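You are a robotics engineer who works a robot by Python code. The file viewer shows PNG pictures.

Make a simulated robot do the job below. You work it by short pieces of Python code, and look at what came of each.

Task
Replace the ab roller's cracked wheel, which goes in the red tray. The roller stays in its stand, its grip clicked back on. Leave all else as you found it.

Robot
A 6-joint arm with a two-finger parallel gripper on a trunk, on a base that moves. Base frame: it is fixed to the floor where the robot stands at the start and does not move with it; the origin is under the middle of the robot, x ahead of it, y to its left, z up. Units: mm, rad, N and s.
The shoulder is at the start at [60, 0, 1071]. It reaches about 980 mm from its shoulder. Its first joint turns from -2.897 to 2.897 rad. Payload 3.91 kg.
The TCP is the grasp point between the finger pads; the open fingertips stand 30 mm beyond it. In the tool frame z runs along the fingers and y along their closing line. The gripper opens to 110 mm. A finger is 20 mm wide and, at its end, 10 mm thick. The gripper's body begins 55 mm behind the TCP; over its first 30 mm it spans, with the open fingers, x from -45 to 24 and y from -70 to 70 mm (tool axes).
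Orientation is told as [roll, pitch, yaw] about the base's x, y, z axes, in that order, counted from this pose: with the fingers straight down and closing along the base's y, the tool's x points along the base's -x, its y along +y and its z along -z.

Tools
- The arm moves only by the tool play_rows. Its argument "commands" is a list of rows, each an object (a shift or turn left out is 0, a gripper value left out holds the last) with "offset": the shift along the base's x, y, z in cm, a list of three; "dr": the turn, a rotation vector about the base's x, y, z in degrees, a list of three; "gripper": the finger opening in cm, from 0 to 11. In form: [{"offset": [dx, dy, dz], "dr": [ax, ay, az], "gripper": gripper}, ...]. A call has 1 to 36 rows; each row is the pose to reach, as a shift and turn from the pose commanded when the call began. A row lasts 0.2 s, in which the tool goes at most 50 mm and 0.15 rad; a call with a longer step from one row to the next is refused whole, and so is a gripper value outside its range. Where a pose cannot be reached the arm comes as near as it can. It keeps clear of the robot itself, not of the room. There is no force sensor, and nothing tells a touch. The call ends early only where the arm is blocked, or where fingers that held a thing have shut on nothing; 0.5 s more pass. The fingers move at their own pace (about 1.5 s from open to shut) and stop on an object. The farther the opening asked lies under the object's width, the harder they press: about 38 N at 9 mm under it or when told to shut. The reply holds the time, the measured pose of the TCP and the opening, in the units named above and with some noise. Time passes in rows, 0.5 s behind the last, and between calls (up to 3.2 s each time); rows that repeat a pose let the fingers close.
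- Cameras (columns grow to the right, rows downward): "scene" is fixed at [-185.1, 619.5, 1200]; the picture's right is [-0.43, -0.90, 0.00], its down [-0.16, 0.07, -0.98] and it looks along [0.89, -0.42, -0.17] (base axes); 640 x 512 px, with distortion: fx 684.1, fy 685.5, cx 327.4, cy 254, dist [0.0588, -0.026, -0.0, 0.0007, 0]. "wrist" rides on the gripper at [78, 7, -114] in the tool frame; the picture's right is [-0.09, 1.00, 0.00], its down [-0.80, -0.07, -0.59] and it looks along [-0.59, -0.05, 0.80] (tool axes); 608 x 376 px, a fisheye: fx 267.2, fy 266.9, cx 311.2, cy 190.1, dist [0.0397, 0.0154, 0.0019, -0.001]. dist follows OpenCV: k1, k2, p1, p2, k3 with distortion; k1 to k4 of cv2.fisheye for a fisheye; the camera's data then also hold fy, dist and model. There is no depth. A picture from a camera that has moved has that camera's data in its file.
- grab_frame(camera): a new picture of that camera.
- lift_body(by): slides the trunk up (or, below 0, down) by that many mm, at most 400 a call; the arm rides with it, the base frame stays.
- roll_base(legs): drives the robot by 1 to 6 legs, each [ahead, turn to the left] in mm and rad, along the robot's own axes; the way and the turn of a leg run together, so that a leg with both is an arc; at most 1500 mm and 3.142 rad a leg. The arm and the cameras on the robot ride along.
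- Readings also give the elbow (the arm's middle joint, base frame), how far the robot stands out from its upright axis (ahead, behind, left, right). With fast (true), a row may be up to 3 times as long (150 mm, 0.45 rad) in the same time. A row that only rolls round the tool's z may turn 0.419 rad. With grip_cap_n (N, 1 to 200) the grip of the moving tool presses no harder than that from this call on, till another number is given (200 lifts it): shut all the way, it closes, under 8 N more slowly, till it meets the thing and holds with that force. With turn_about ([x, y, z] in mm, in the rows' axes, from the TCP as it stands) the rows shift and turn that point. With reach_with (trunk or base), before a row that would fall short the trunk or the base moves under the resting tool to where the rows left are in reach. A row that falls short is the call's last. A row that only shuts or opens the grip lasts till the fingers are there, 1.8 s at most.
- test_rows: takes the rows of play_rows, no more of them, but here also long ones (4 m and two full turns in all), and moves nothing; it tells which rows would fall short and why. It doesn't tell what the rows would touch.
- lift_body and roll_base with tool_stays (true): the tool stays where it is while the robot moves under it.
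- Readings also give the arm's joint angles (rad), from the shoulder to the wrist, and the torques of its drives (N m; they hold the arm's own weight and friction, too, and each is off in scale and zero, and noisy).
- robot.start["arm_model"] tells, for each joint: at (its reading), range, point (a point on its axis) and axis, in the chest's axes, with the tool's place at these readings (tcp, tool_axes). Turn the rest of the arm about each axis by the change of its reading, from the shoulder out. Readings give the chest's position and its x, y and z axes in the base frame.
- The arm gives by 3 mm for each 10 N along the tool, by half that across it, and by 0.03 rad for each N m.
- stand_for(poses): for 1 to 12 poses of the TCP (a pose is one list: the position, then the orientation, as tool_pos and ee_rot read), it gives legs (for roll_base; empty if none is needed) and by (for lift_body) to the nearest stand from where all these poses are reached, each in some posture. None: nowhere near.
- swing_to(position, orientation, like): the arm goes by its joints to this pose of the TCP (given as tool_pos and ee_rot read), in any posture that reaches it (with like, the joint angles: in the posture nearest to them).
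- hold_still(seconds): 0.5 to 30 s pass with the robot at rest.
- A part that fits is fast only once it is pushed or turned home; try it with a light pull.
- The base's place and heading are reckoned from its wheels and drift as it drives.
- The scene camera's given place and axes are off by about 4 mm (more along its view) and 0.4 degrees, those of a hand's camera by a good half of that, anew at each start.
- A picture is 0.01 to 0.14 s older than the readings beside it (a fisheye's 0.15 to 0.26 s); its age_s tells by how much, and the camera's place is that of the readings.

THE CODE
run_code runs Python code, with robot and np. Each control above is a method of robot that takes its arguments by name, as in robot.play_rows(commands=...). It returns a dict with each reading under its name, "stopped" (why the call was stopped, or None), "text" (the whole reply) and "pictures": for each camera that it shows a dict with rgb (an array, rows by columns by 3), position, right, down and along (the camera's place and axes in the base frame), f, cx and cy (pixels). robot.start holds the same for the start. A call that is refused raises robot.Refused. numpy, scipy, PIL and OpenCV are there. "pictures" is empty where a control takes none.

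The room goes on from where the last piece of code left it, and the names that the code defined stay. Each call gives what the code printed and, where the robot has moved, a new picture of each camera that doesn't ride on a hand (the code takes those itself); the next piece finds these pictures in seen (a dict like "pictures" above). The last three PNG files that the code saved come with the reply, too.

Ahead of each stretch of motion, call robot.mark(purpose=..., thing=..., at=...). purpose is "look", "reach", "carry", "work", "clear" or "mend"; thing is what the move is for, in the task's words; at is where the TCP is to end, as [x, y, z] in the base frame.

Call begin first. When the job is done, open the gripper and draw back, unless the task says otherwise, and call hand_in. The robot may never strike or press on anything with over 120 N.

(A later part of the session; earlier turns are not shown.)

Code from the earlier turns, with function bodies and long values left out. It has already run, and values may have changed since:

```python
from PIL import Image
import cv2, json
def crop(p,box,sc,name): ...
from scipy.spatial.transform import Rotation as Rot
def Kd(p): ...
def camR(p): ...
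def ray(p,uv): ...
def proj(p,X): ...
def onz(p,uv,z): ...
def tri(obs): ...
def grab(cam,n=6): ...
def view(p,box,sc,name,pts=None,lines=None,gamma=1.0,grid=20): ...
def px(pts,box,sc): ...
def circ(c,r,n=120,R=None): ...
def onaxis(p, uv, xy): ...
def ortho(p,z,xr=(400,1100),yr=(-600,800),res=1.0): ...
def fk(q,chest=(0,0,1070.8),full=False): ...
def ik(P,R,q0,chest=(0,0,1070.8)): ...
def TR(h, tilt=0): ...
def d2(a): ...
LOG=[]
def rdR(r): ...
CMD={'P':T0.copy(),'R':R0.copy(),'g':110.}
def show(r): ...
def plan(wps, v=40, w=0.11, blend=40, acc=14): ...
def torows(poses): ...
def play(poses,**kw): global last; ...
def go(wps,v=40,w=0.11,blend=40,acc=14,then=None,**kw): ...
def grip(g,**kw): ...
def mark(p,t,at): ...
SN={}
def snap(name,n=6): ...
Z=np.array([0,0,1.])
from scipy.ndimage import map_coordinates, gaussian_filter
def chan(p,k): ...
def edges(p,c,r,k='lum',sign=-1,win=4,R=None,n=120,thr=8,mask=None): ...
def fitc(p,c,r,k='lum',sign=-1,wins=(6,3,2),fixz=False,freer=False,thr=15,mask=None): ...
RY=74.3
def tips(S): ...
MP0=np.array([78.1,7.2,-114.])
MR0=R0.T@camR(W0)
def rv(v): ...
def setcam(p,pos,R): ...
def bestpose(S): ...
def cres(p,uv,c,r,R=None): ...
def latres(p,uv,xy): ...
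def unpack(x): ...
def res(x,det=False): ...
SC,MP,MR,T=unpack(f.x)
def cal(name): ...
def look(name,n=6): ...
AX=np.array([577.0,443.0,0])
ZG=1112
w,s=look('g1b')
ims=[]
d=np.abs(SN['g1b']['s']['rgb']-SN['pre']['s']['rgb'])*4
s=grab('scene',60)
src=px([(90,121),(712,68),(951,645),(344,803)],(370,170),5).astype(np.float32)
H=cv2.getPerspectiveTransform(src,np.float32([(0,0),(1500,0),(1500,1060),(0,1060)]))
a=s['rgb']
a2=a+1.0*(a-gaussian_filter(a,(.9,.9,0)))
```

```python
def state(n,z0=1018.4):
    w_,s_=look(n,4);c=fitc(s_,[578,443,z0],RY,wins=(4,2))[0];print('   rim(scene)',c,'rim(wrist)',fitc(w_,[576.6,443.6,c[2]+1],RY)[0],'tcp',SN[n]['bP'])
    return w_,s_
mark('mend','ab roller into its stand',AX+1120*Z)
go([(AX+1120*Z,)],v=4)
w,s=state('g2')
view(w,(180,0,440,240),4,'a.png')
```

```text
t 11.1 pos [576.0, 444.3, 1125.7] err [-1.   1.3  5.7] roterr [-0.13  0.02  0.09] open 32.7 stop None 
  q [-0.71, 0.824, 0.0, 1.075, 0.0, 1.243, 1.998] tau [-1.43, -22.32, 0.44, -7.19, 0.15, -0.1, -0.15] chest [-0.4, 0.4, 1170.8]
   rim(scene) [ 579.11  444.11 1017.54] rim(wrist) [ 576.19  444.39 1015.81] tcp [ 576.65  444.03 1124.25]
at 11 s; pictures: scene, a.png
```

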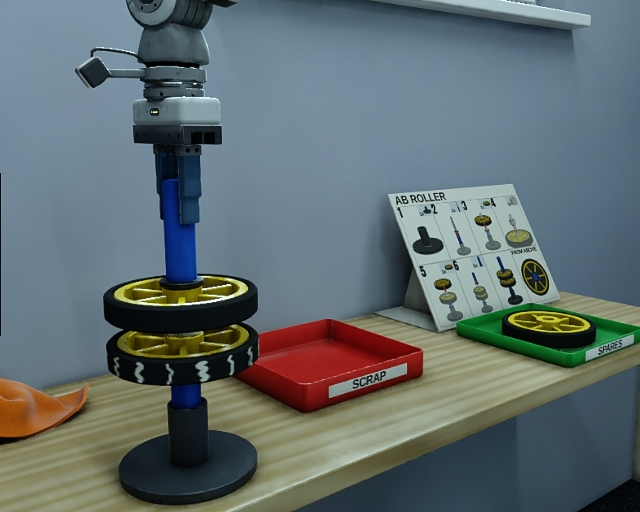

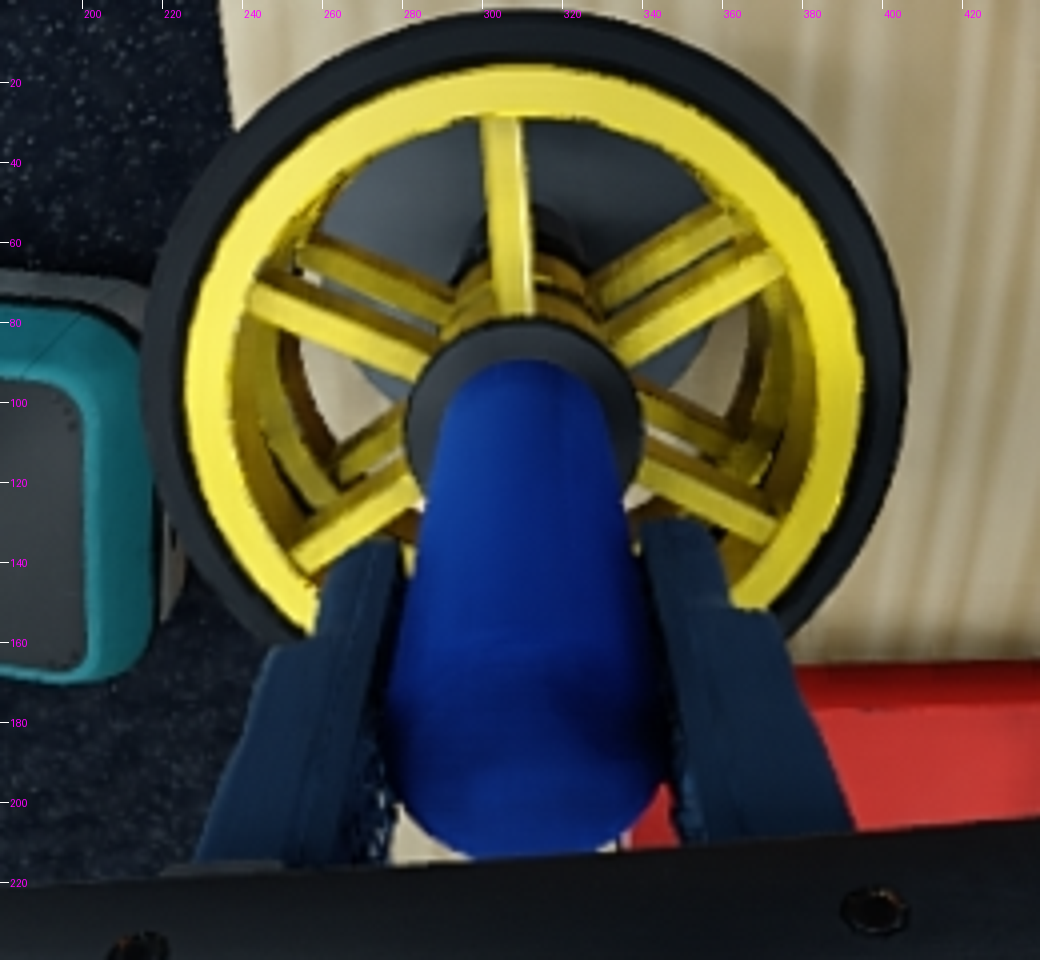

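```python
last=robot.hold_still(seconds=0.5);show(last)
mark('work','grip of the ab roller',AX+1140*Z)
for z in(1130,1134,1138):
    go([(AX+z*Z,)],v=5)
    w,s=state('p%d'%z)
    c=fitc(s,[578,443,1019],RY,wins=(4,2))[0]
    if c[2]>1020: break
view(w,(180,0,440,240),4,'a.png');view(s,(80,100,290,512),3,'b.png',gamma=.7)
```

```text
t 11.6 pos [575.8, 444.2, 1125.7] err [-1.2  1.2  5.7] roterr [-0.13  0.02  0.09] open 32.7 stop None 
  q [-0.71, 0.824, 0.0, 1.075, 0.0, 1.243, 1.998] tau [-1.23, -22.28, -0.25, -7.77, 0.22, -0.06, -0.18] chest [-0.6, 0.3, 1170.6]
t 12.5 pos [575.9, 444.0, 1130.6] err [-1.1  1.   0.6] roterr [-0.13  0.02  0.09] open 32.7 stop None 
  q [-0.71, 0.817, 0.0, 1.075, 0.0, 1.25, 1.998] tau [-0.95, -30.02, 0.07, -11.14, 0.21, 0.12, -0.17] chest [1.5, -0.8, 1170.0]
   rim(scene) [ 579.15  443.94 1020.9 ] rim(wrist) [ 576.49  444.25 1022.02] tcp [ 577.    443.91 1130.47]
at 12 s; pictures: scene, a.png, b.png
```

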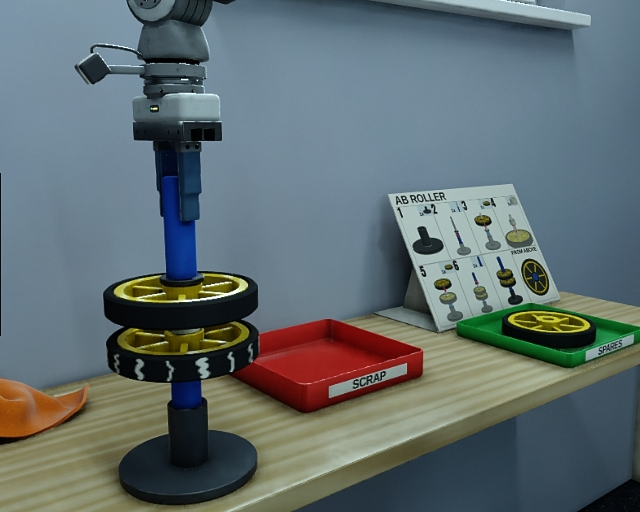

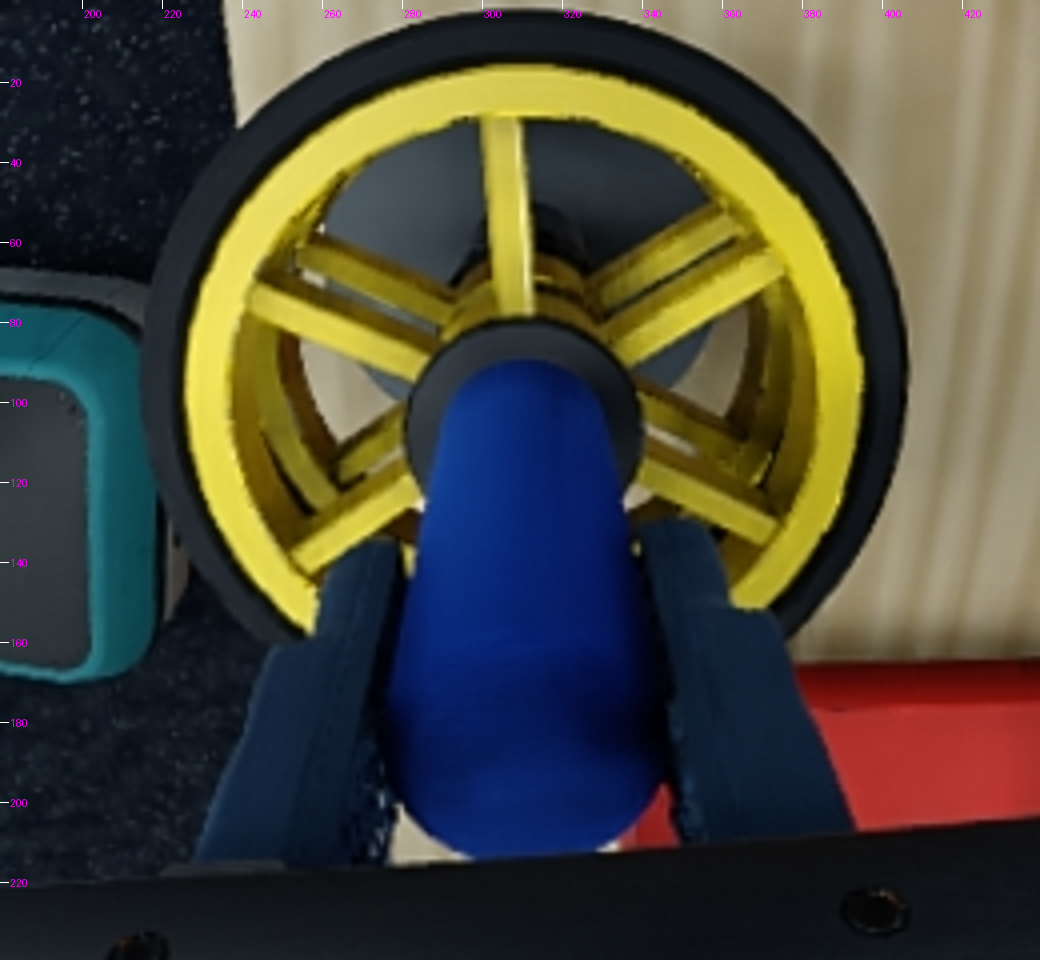

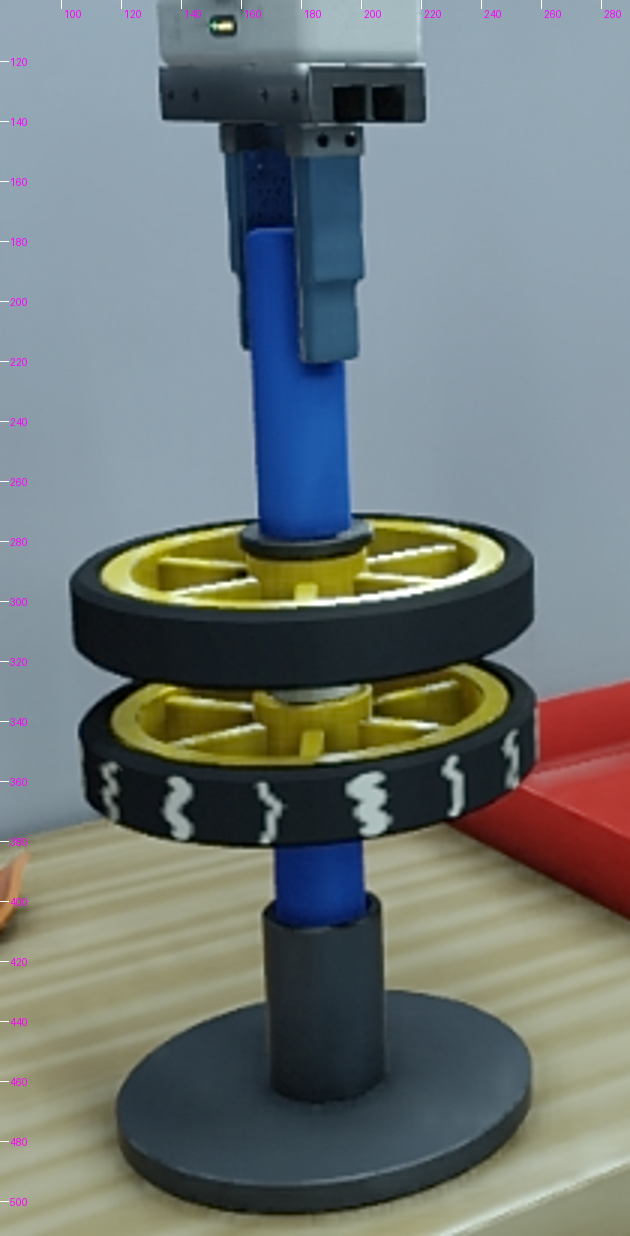

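```python
mark('mend','ab roller into its stand',AX+1110*Z)
go([(AX+1109*Z,)],v=5)
w,s=state('g3')
print(last['chest axes'])
view(w,(180,0,440,240),4,'a.png')
```

```text
t 13.6 pos [576.0, 443.5, 1126.5] err [-1.   0.5 17.5] roterr [ 0.23 -0.17  0.09] open 32.7 stop None 
  q [-0.709, 0.822, 0.0, 1.084, 0.0, 1.232, 1.998] tau [-0.66, -8.6, 0.12, -0.89, 0.19, -0.03, -0.2] chest [-3.1, -1.4, 1169.8]
   rim(scene) [ 576.63  443.46 1017.84] rim(wrist) [ 575.94  444.15 1012.19] tcp [ 575.91  443.18 1120.72]
[[1.0, -0.0001, 0.0016], [0.0, 1.0, 0.0012], [-0.0016, -0.0012, 1.0]]
at 14 s; pictures: scene, a.png
```

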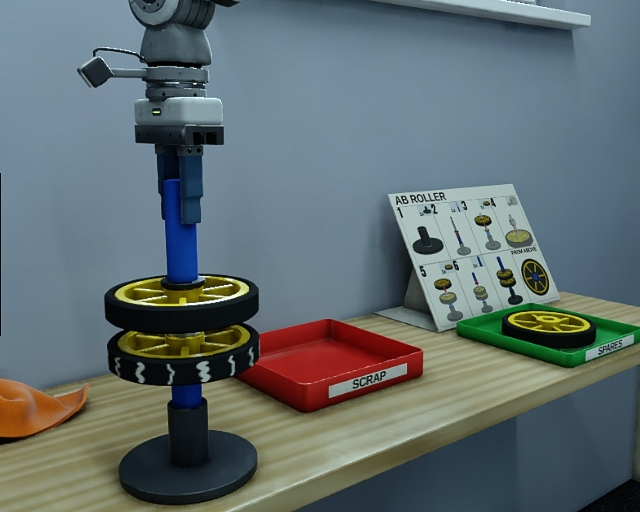

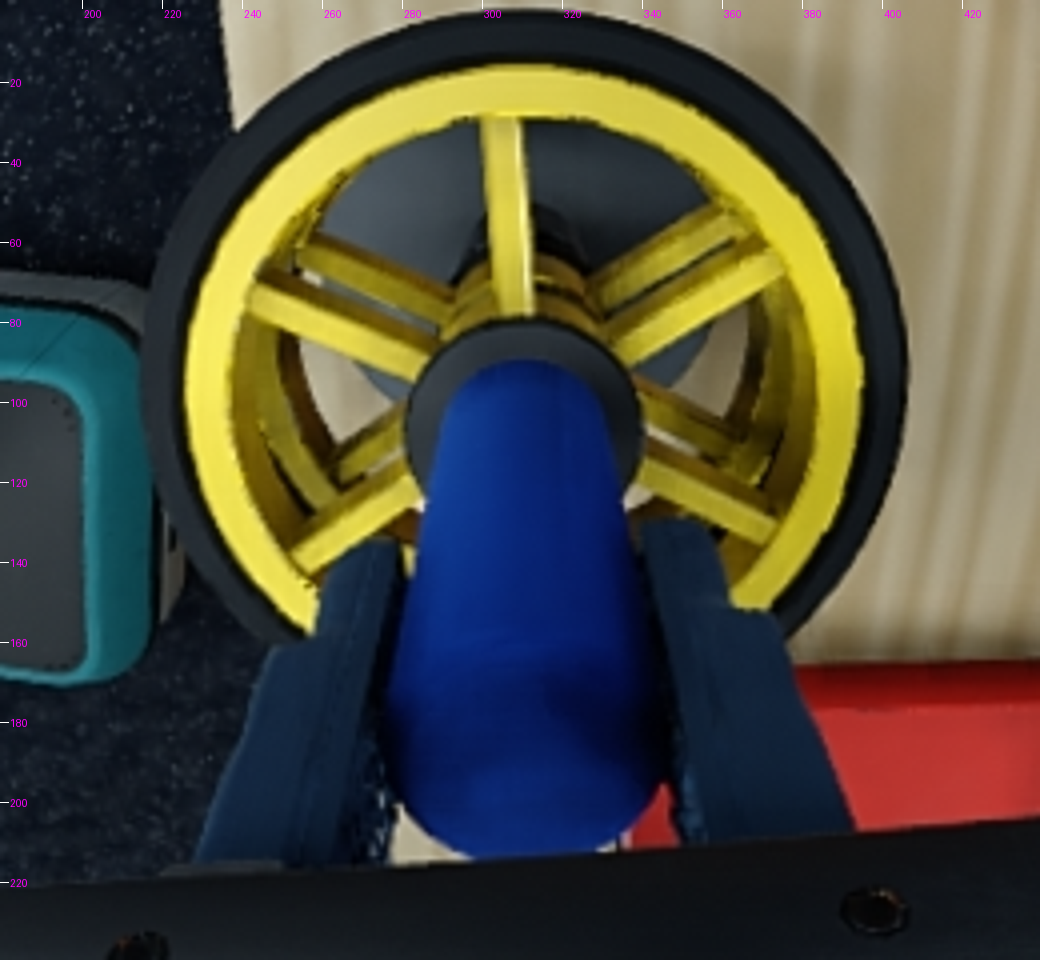

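```python
def bestpose(S):
    Rc=camR(S['w'])@MR0.T;Pc=S['w']['position']-Rc@MP0;P=(Pc+S['P'])/2
    if np.linalg.norm(P-S['cP'])<2: P=(2*P+S['cP'])/3
    return P,Rot.from_matrix([Rc,S['R']]).mean().as_matrix()
mark('work','grip of the ab roller',AX+1132*Z)
go([(AX+1132*Z,)],v=6)
w,s=state('g4')
view(w,(180,0,440,240),4,'a.png');view(s,(80,100,290,512),3,'b.png',gamma=.7)
```

```text
t 15.1 pos [576.2, 443.0, 1132.3] err [-0.8  0.   0.3] roterr [0.09 0.09 0.09] open 32.7 stop None 
  q [-0.709, 0.815, 0.0, 1.075, 0.0, 1.251, 1.998] tau [-0.04, -29.47, -0.24, -11.7, 0.16, 0.21, -0.21] chest [0.8, 0.4, 1170.3]
   rim(scene) [ 579.32  443.49 1022.96] rim(wrist) [ 576.27  443.7  1023.93] tcp [ 576.78  443.17 1132.35]
at 15 s; pictures: scene, a.png, b.png
```

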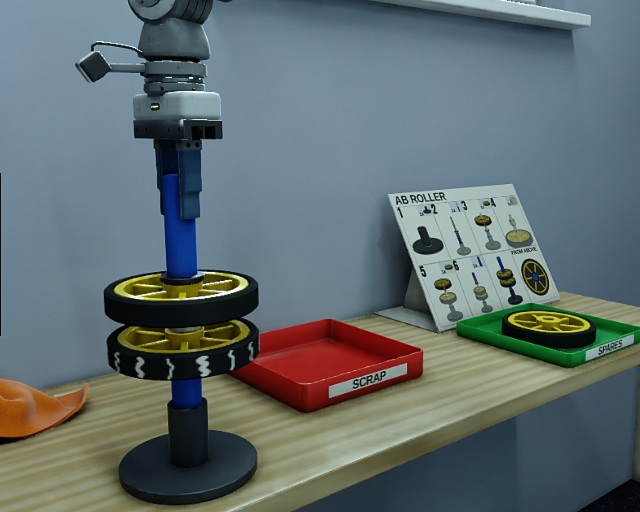

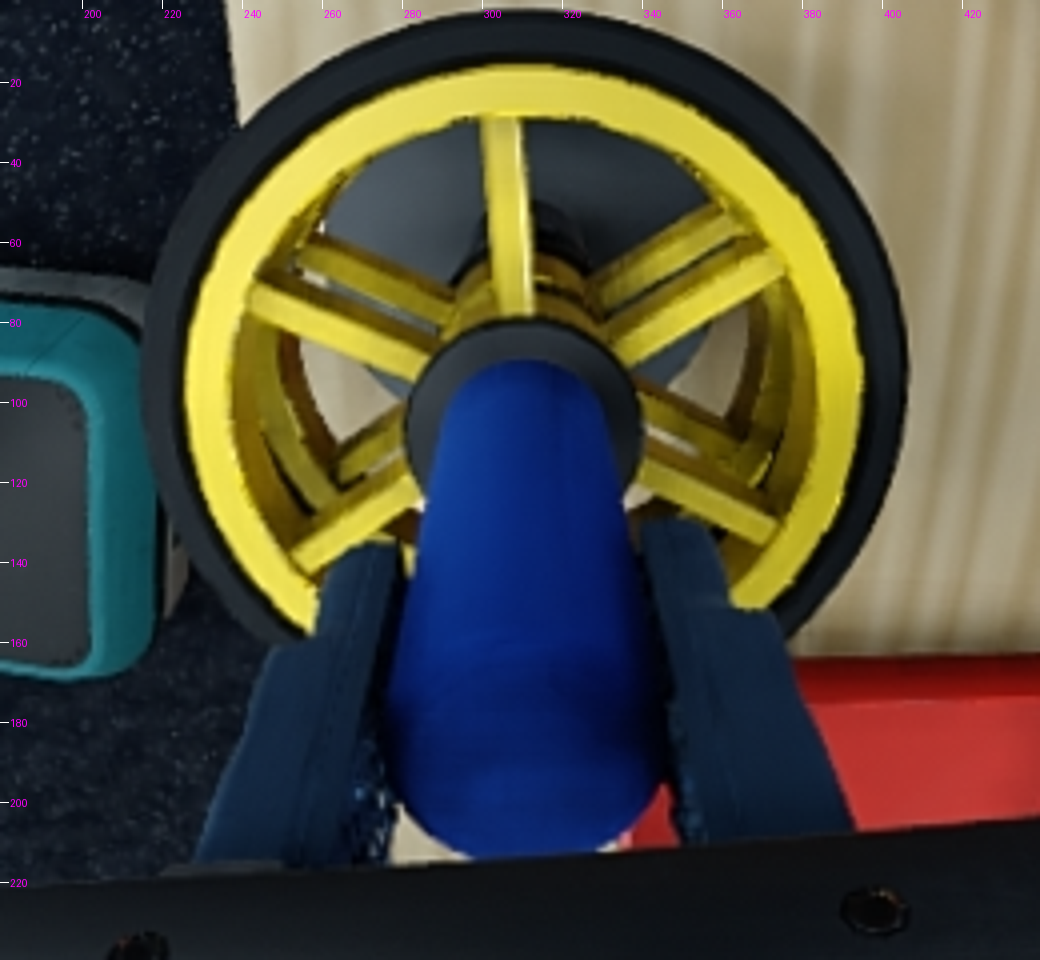

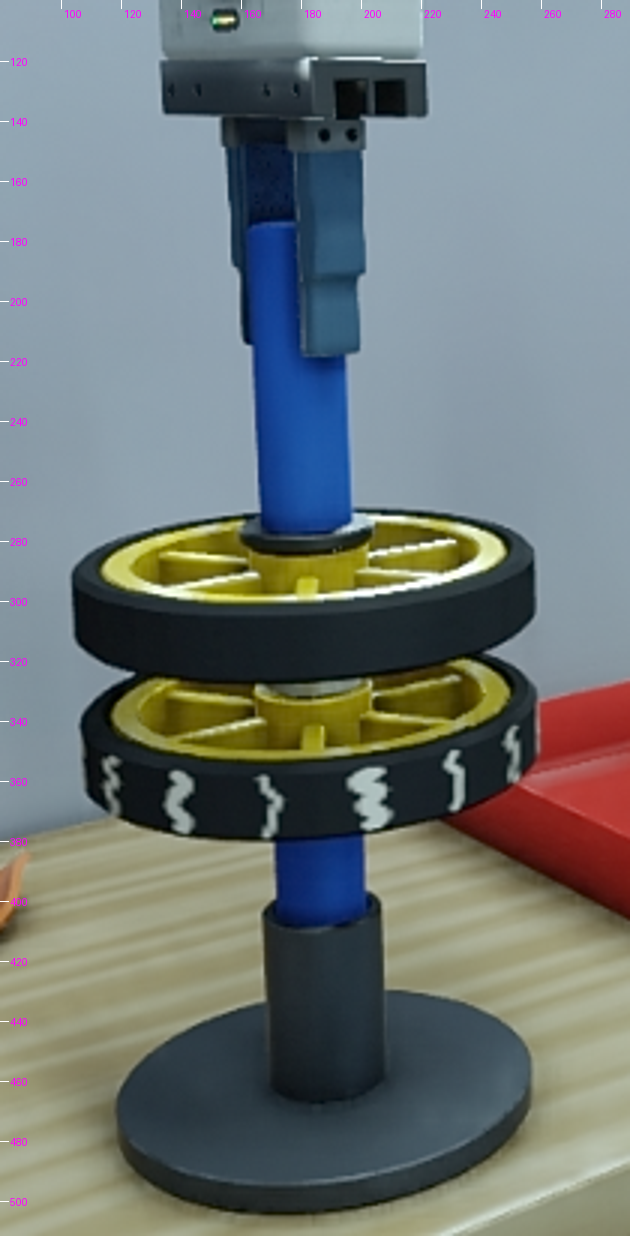

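```python
def shift(a,b,box):
    A=chan(a,'gray')[box[1]:box[3],box[0]:box[2]].astype(np.float32);B=chan(b,'gray')[box[1]:box[3],box[0]:box[2]].astype(np.float32)
    return cv2.findTransformECC(A,B,np.eye(2,3,dtype=np.float32),cv2.MOTION_TRANSLATION,(3,100,1e-6),None,1)[1][:,2]
STB=(110,425,265,510)
for n in('g0','g1','g2','g3','g4'): print(n,shift(SN['pre']['s'],SN[n]['s'],STB).round(3).tolist())
mark('mend','ab roller into its stand',AX+1182*Z)
play([(AX+1181.5*Z,CMD['R'],0)])
w,s=state('g5',1072)
view(s,(80,60,290,512),2.6,'b.png',gamma=.7)
```

```text
g0 [-0.008999999612569809, 0.00800000037997961]
g1 [0.004000000189989805, 0.004000000189989805]
g2 [-0.03999999910593033, 0.01899999938905239]
g3 [-0.03099999949336052, 0.024000000208616257]
g4 [-0.012000000104308128, 0.00800000037997961]
t 15.9 pos [578.0, 443.9, 1182.5] err [1.  0.9 1. ] roterr [0.08 0.14 0.09] open 32.7 stop None 
  q [-0.709, 0.787, 0.0, 0.99, 0.0, 1.365, 1.998] tau [-0.88, -29.98, 0.09, -12.59, 0.29, 0.24, -0.14] chest [1.4, -0.1, 1171.2]
   rim(scene) [ 581.03  442.98 1072.99] rim(wrist) [ 576.3   443.84 1073.29] tcp [ 577.21  443.43 1181.63]
at 16 s; pictures: scene, b.png
```

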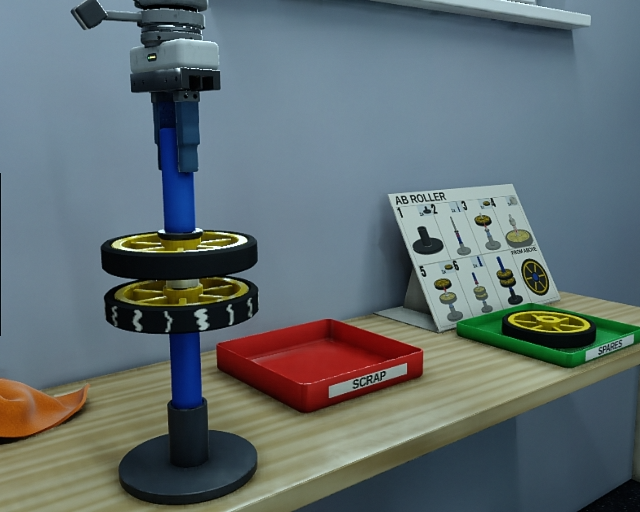

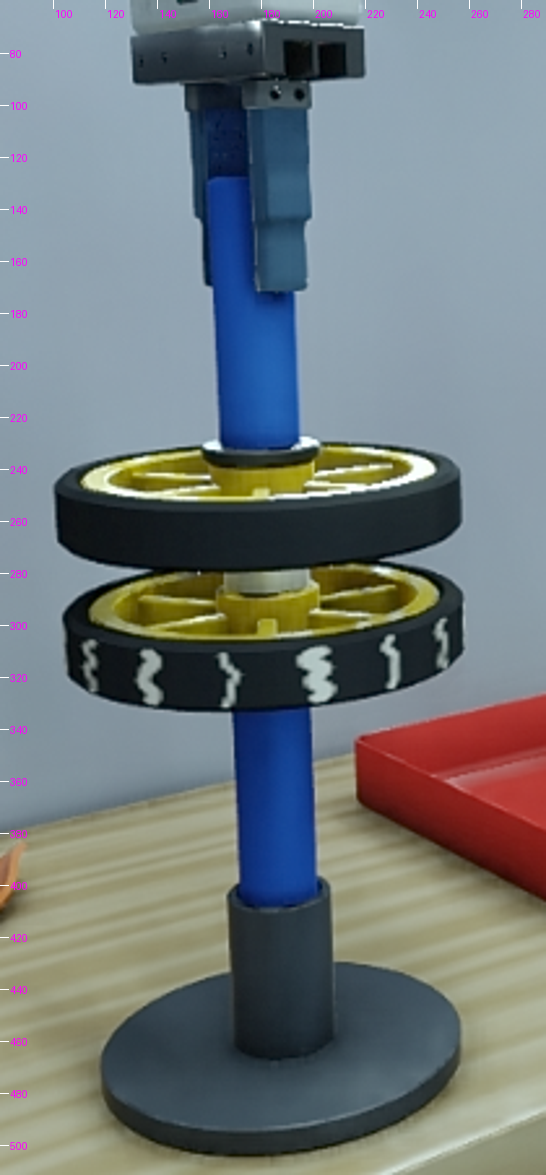

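```python
mark('mend','ab roller into its stand',AX+1105*Z)
go([(AX+1135*Z,None,None,15),(AX+1104*Z,None,None,5)])
w,s=state('g6')
mark('work','grip of the ab roller',AX+1132*Z)
go([(AX+1132*Z,)],v=7)
w,s=state('g7')
view(w,(180,0,440,240),4,'a.png');view(s,(80,100,290,512),3,'b.png',gamma=.7)
```

```text
t 18.6 pos [575.3, 442.1, 1125.0] err [-1.7 -0.9 21. ] roterr [ 0.32 -0.09  0.15] open 32.7 stop None 
  q [-0.709, 0.826, 0.0, 1.079, 0.002, 1.236, 1.997] tau [-1.77, -3.29, 0.02, 2.59, 0.11, -0.38, -0.14] chest [-2.3, -2.3, 1171.3]
   rim(scene) [ 577.62  442.89 1017.51] rim(wrist) [ 575.15  443.33 1017.27] tcp [ 575.36  442.4  1125.84]
t 20.3 pos [578.2, 443.9, 1133.5] err [1.2 0.9 1.5] roterr [0.06 0.02 0.03] open 32.7 stop None 
  q [-0.707, 0.815, 0.0, 1.07, 0.0, 1.255, 1.997] tau [-0.88, -29.93, 0.2, -11.39, 0.15, 0.17, -0.2] chest [0.9, 0.2, 1169.4]
   rim(scene) [ 629.73  431.12 1007.05] rim(wrist) [ 577.08  443.38 1025.7 ] tcp [ 577.88  443.08 1134.23]
at 20 s; pictures: scene, a.png, b.png
```

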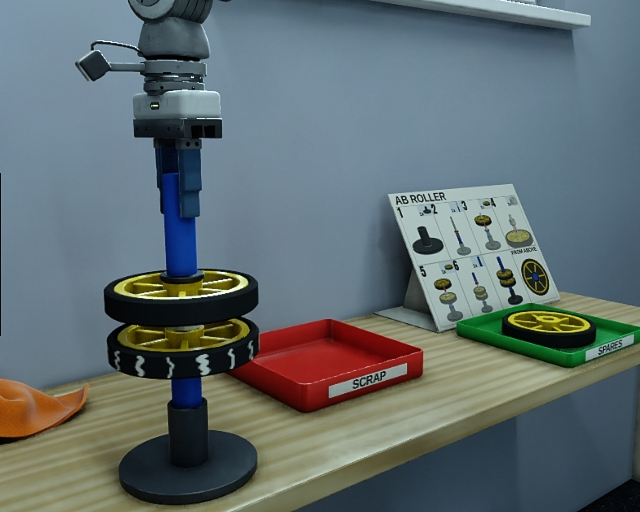

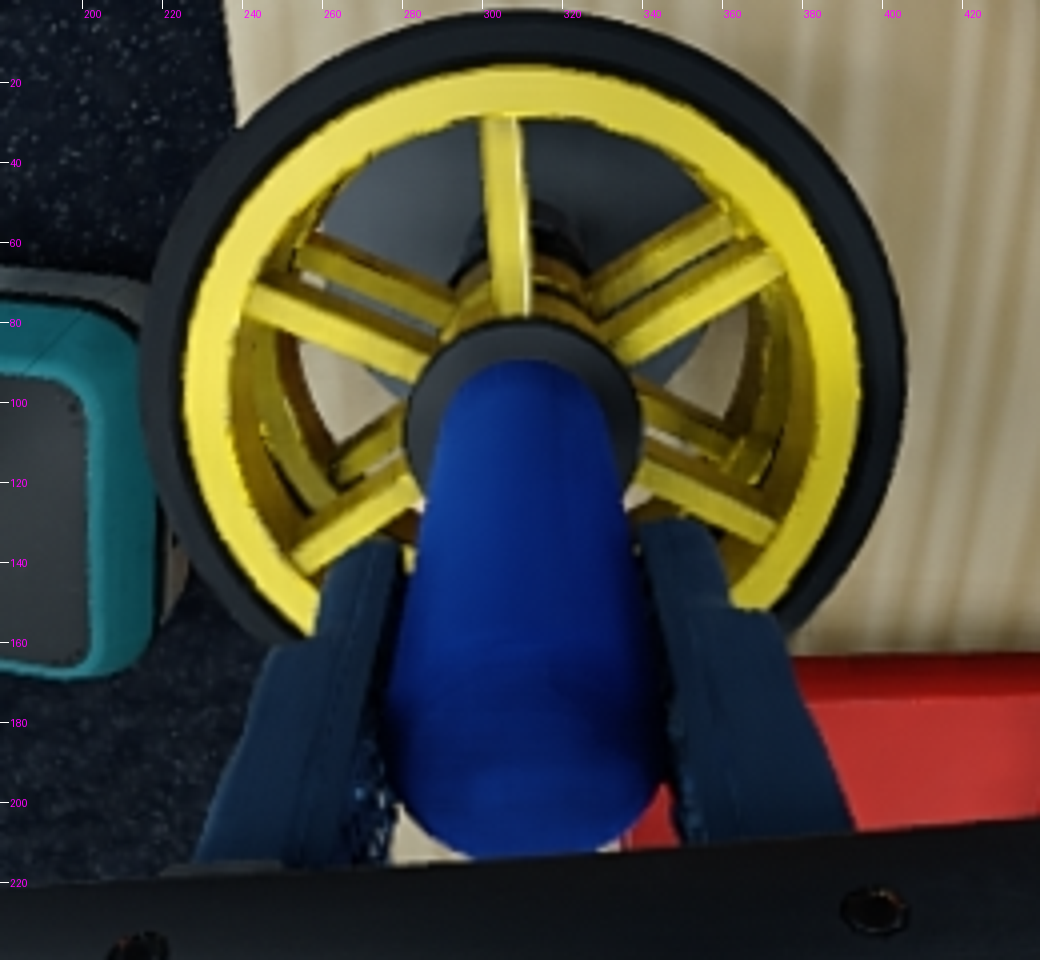

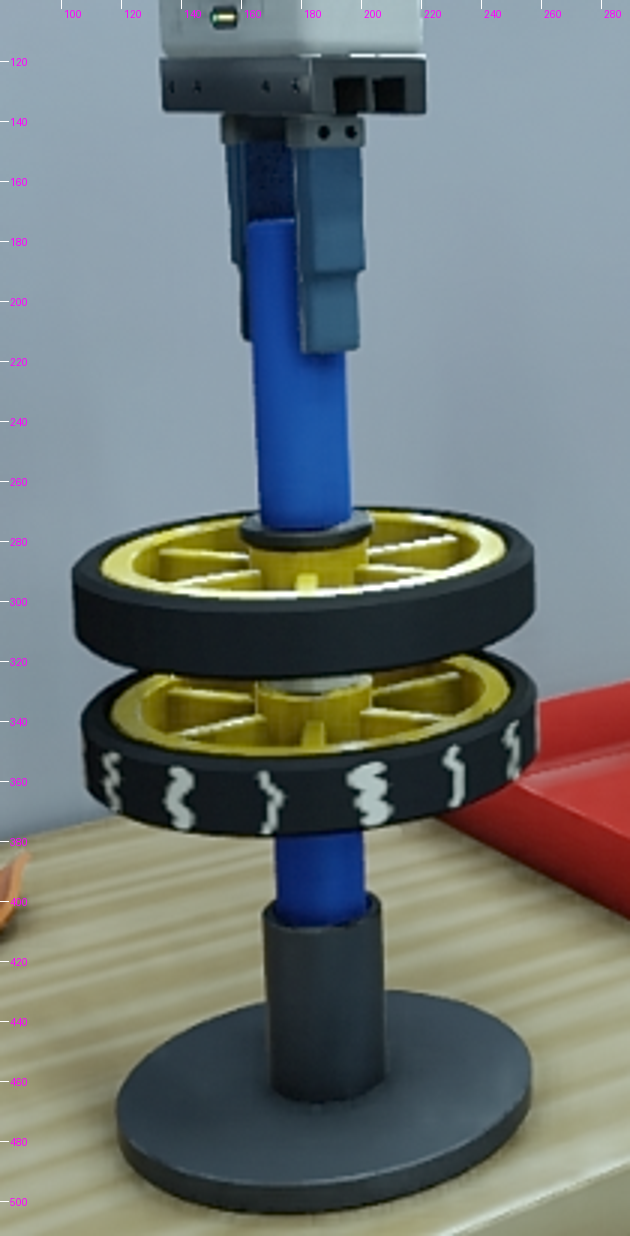

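```python
print(LOG[-2]['text']);print(LOG[-1]['text'])
last=robot.hold_still(seconds=0.5);show(last)
w,s=state('g8',1024.5)
for n in('g5','g6','g7','g8'): print(n,shift(SN['pre']['s'],SN[n]['s'],STB).round(3).tolist())
for n in('g0','g1','g2','p1130','g3','g4','g5','g6','g7','g8'):
    w_,s_=cal(n);S=SN[n];c=fitc(w_,S['bP']-[0,0,94 if n=='g0' else 108.4],RY)[0];print(n,(c-S['bP'])@S['bR'])
```

```text
time: 18.6
tool_pos: [575.3, 442.1, 1125.0]
ee_rot: [0.003, 0.005, -1.289]
opening: 32.7
joint angles: [-0.709, 0.826, 0.0, 1.079, 0.002, 1.236, 1.997]
joint torques: [-1.77, -3.29, 0.02, 2.59, 0.11, -0.38, -0.14]
elbow: [301.8, 208.3, 1415.7]
joints allow a turn about the tool's z of: [0.873, -4.887]
trunk travel left (down, up): [-596.0, 14.0]
robot x, y, heading: [-1.1, -2.2, 0.0]
stands out: [636.0, 260.0, 543.0, 263.0]
chest position: [-2.3, -2.3, 1171.3]
chest axes: [[1.0, 0.0, 0.002], [0.0, 1.0, 0.0016], [-0.002, -0.0016, 1.0]]
time: 20.3
tool_pos: [578.2, 443.9, 1133.5]
ee_rot: [0.0, 0.001, -1.291]
opening: 32.7
joint angles: [-0.707, 0.815, 0.0, 1.07, 0.0, 1.255, 1.997]
joint torques: [-0.88, -29.93, 0.2, -11.39, 0.15, 0.17, -0.2]
elbow: [303.7, 205.4, 1415.6]
joints allow a turn about the tool's z of: [0.873, -4.887]
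trunk travel left (down, up): [-596.0, 14.0]
robot x, y, heading: [-1.1, -2.2, 0.0]
stands out: [639.0, 260.0, 545.0, 263.0]
chest position: [0.9, 0.2, 1169.4]
chest axes: [[1.0, 0.0, -0.0008], [0.0, 1.0, -0.0005], [0.0008, 0.0005, 1.0]]
t 20.8 pos [578.0, 443.8, 1133.6] err [1.  0.8 1.6] roterr [0.06 0.02 0.03] open 32.7 stop None 
  q [-0.709, 0.815, 0.0, 1.07, 0.0, 1.255, 1.997] tau [-0.86, -29.57, -0.2, -11.45, 0.17, 0.17, -0.15] chest [0.8, 0.1, 1169.4]
   rim(scene) [ 580.69  443.08 1023.94] rim(wrist) [ 576.94  443.29 1025.77] tcp [ 577.74  442.99 1134.33]
g5 [0.009999999776482582, -0.0020000000949949026]
g6 [-0.019999999552965164, 0.01899999938905239]
g7 [-0.004000000189989805, -0.003000000026077032]
g8 [-0.008999999612569809, 0.0]
g0 [ 0.17  0.06 93.73]
g1 [  0.58  -0.31 108.43]
g2 [  0.61  -0.26 108.44]
p1130 [  0.59  -0.29 108.45]
g3 [  0.62  -0.19 108.53]
g4 [  0.59  -0.28 108.42]
g5 [  0.51  -0.46 108.35]
g6 [  0.55  -0.42 108.57]
g7 [  0.49  -0.57 108.52]
g8 [  0.49  -0.57 108.55]
at 21 s; pictures: scene
```

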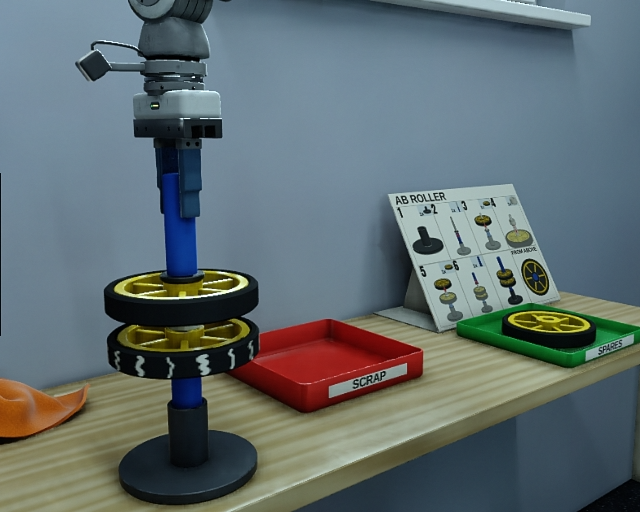

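```python
RG=TR(16);PV=AX+847*Z
def lean(deg,z,az=16):
    Q=rv(np.radians(deg)*d2(az+90));return (PV+Q@(AX+z*Z-PV),Q@RG)
mark('work','grip of the ab roller',lean(3,1128)[0])
go([lean(3,1128)],v=4)
w,s=look('j1')
print(shift(SN['pre']['s'],s,STB))
view(s,(80,100,290,512),3,'b.png',gamma=.7)
d=np.abs(s['rgb']-SN['pre']['s']['rgb'])*4;view({'rgb':d},(90,380,290,512),5,'c.png')
```

```text
t 22.0 pos [589.1, 447.0, 1130.3] err [-2.  -0.1  2.7] roterr [ 0.02 -0.49  0.26] open 32.7 stop None 
  q [-0.696, 0.885, 0.0, 0.949, 0.016, 1.347, 1.981] tau [0.84, -26.64, 0.0, -10.87, -0.02, -0.62, -0.13] chest [-0.1, 0.4, 1171.4]
[-0.1  -0.17]
at 22 s; pictures: scene, b.png, c.png
```

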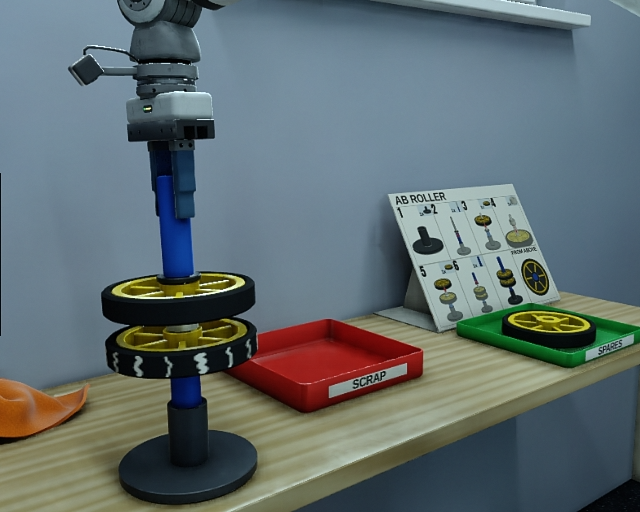

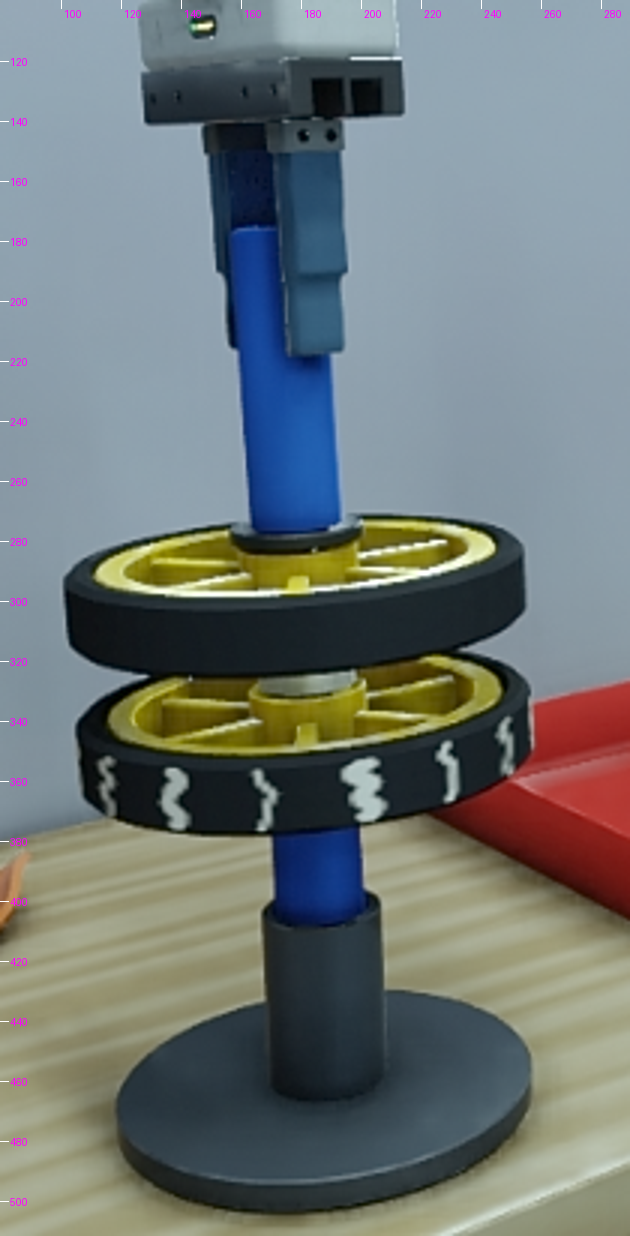

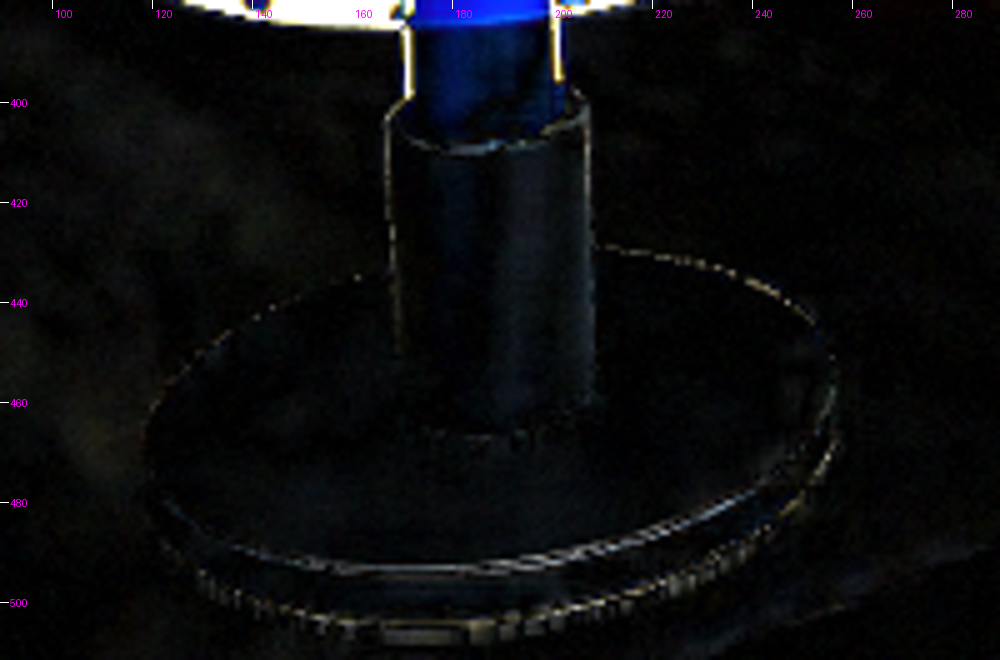

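```python
mark('work','grip of the ab roller',lean(3.3,1142)[0])
go([lean(3.3,1142)],v=5)
w,s=look('j2')
print(shift(SN['pre']['s'],s,STB))
view(s,(80,100,290,512),3,'b.png',gamma=.7);view(w,(180,0,440,240),4,'a.png')
```

```text
t 23.2 pos [590.9, 447.5, 1145.2] err [-2.4 -0.2  3.7] roterr [-0.18  0.63  0.26] open 32.7 stop None 
  q [-0.693, 0.902, 0.0, 0.878, 0.024, 1.424, 1.976] tau [0.4, -28.1, -0.12, -11.24, -0.26, -1.25, -0.14] chest [-0.6, 0.2, 1171.4]
[-0.09 -0.02]
at 23 s; pictures: scene, b.png, a.png
```

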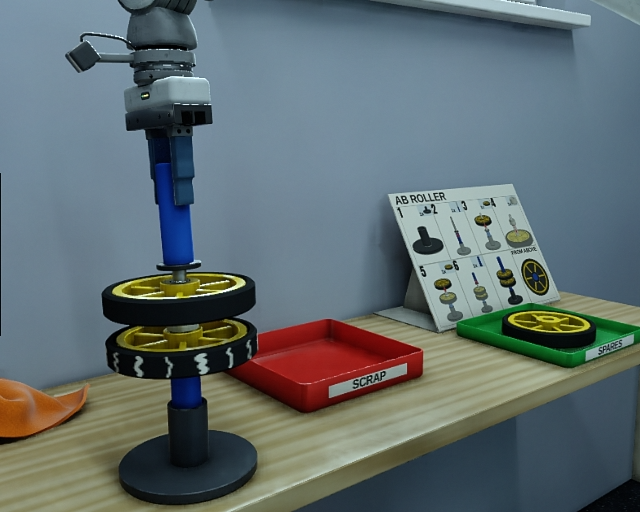

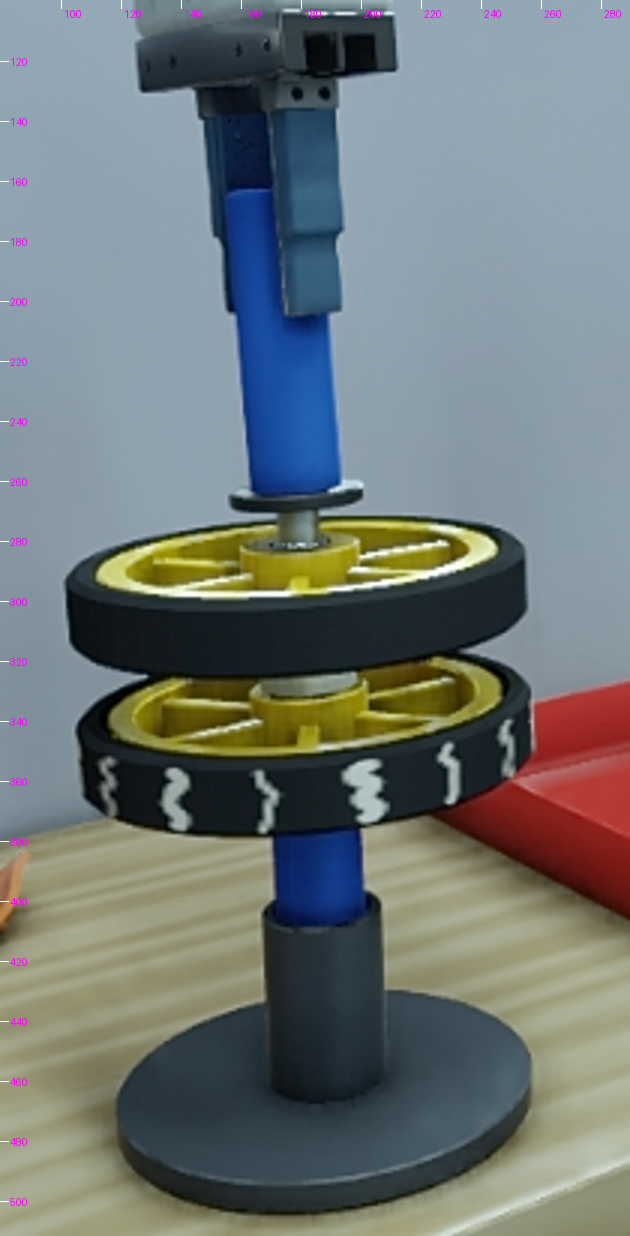

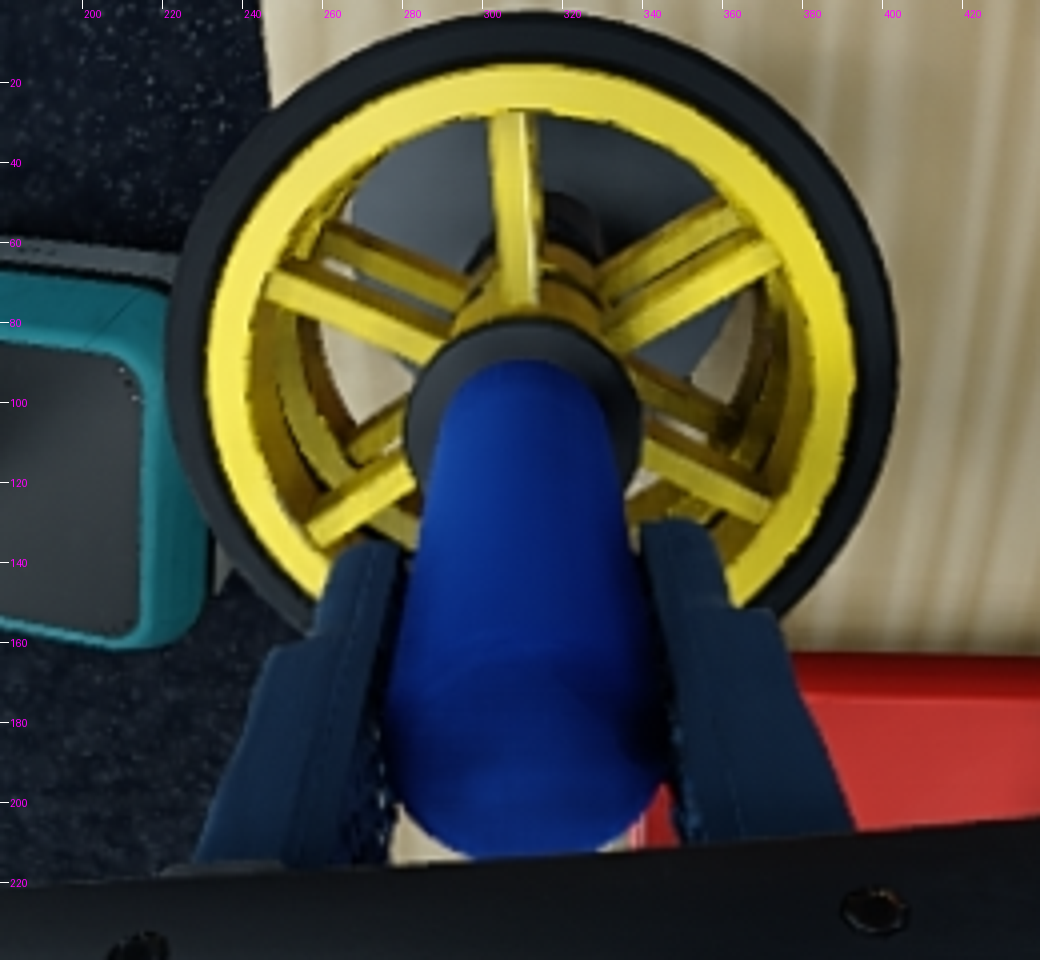

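```python
mark('work','grip of the ab roller',AX+1205*Z)
go([(AX+1143*Z,RG,None,5),(AX+1205*Z,RG,None,14)],blend=3)
w,s=state('j3')
print(shift(SN['pre']['s'],s,STB))
view(s,(80,100,290,512),3,'b.png',gamma=.7);view(w,(180,0,440,240),4,'a.png')
```

```text
t 25.4 pos [576.4, 442.7, 1205.5] err [-0.6 -0.3  0.5] roterr [-0.02 -0.13  0.03] open 32.7 stop None 
  q [-0.71, 0.782, 0.0, 0.935, -0.002, 1.422, 2.002] tau [-0.9, -25.76, -0.08, -9.1, 0.13, 0.1, -0.14] chest [0.3, 0.5, 1171.3]
   rim(scene) [ 578.29  442.37 1017.44] rim(wrist) [ 575.1   442.74 1016.87] tcp [ 576.53  443.19 1205.66]
[-0.05  0.01]
at 25 s; pictures: scene, b.png, a.png
```

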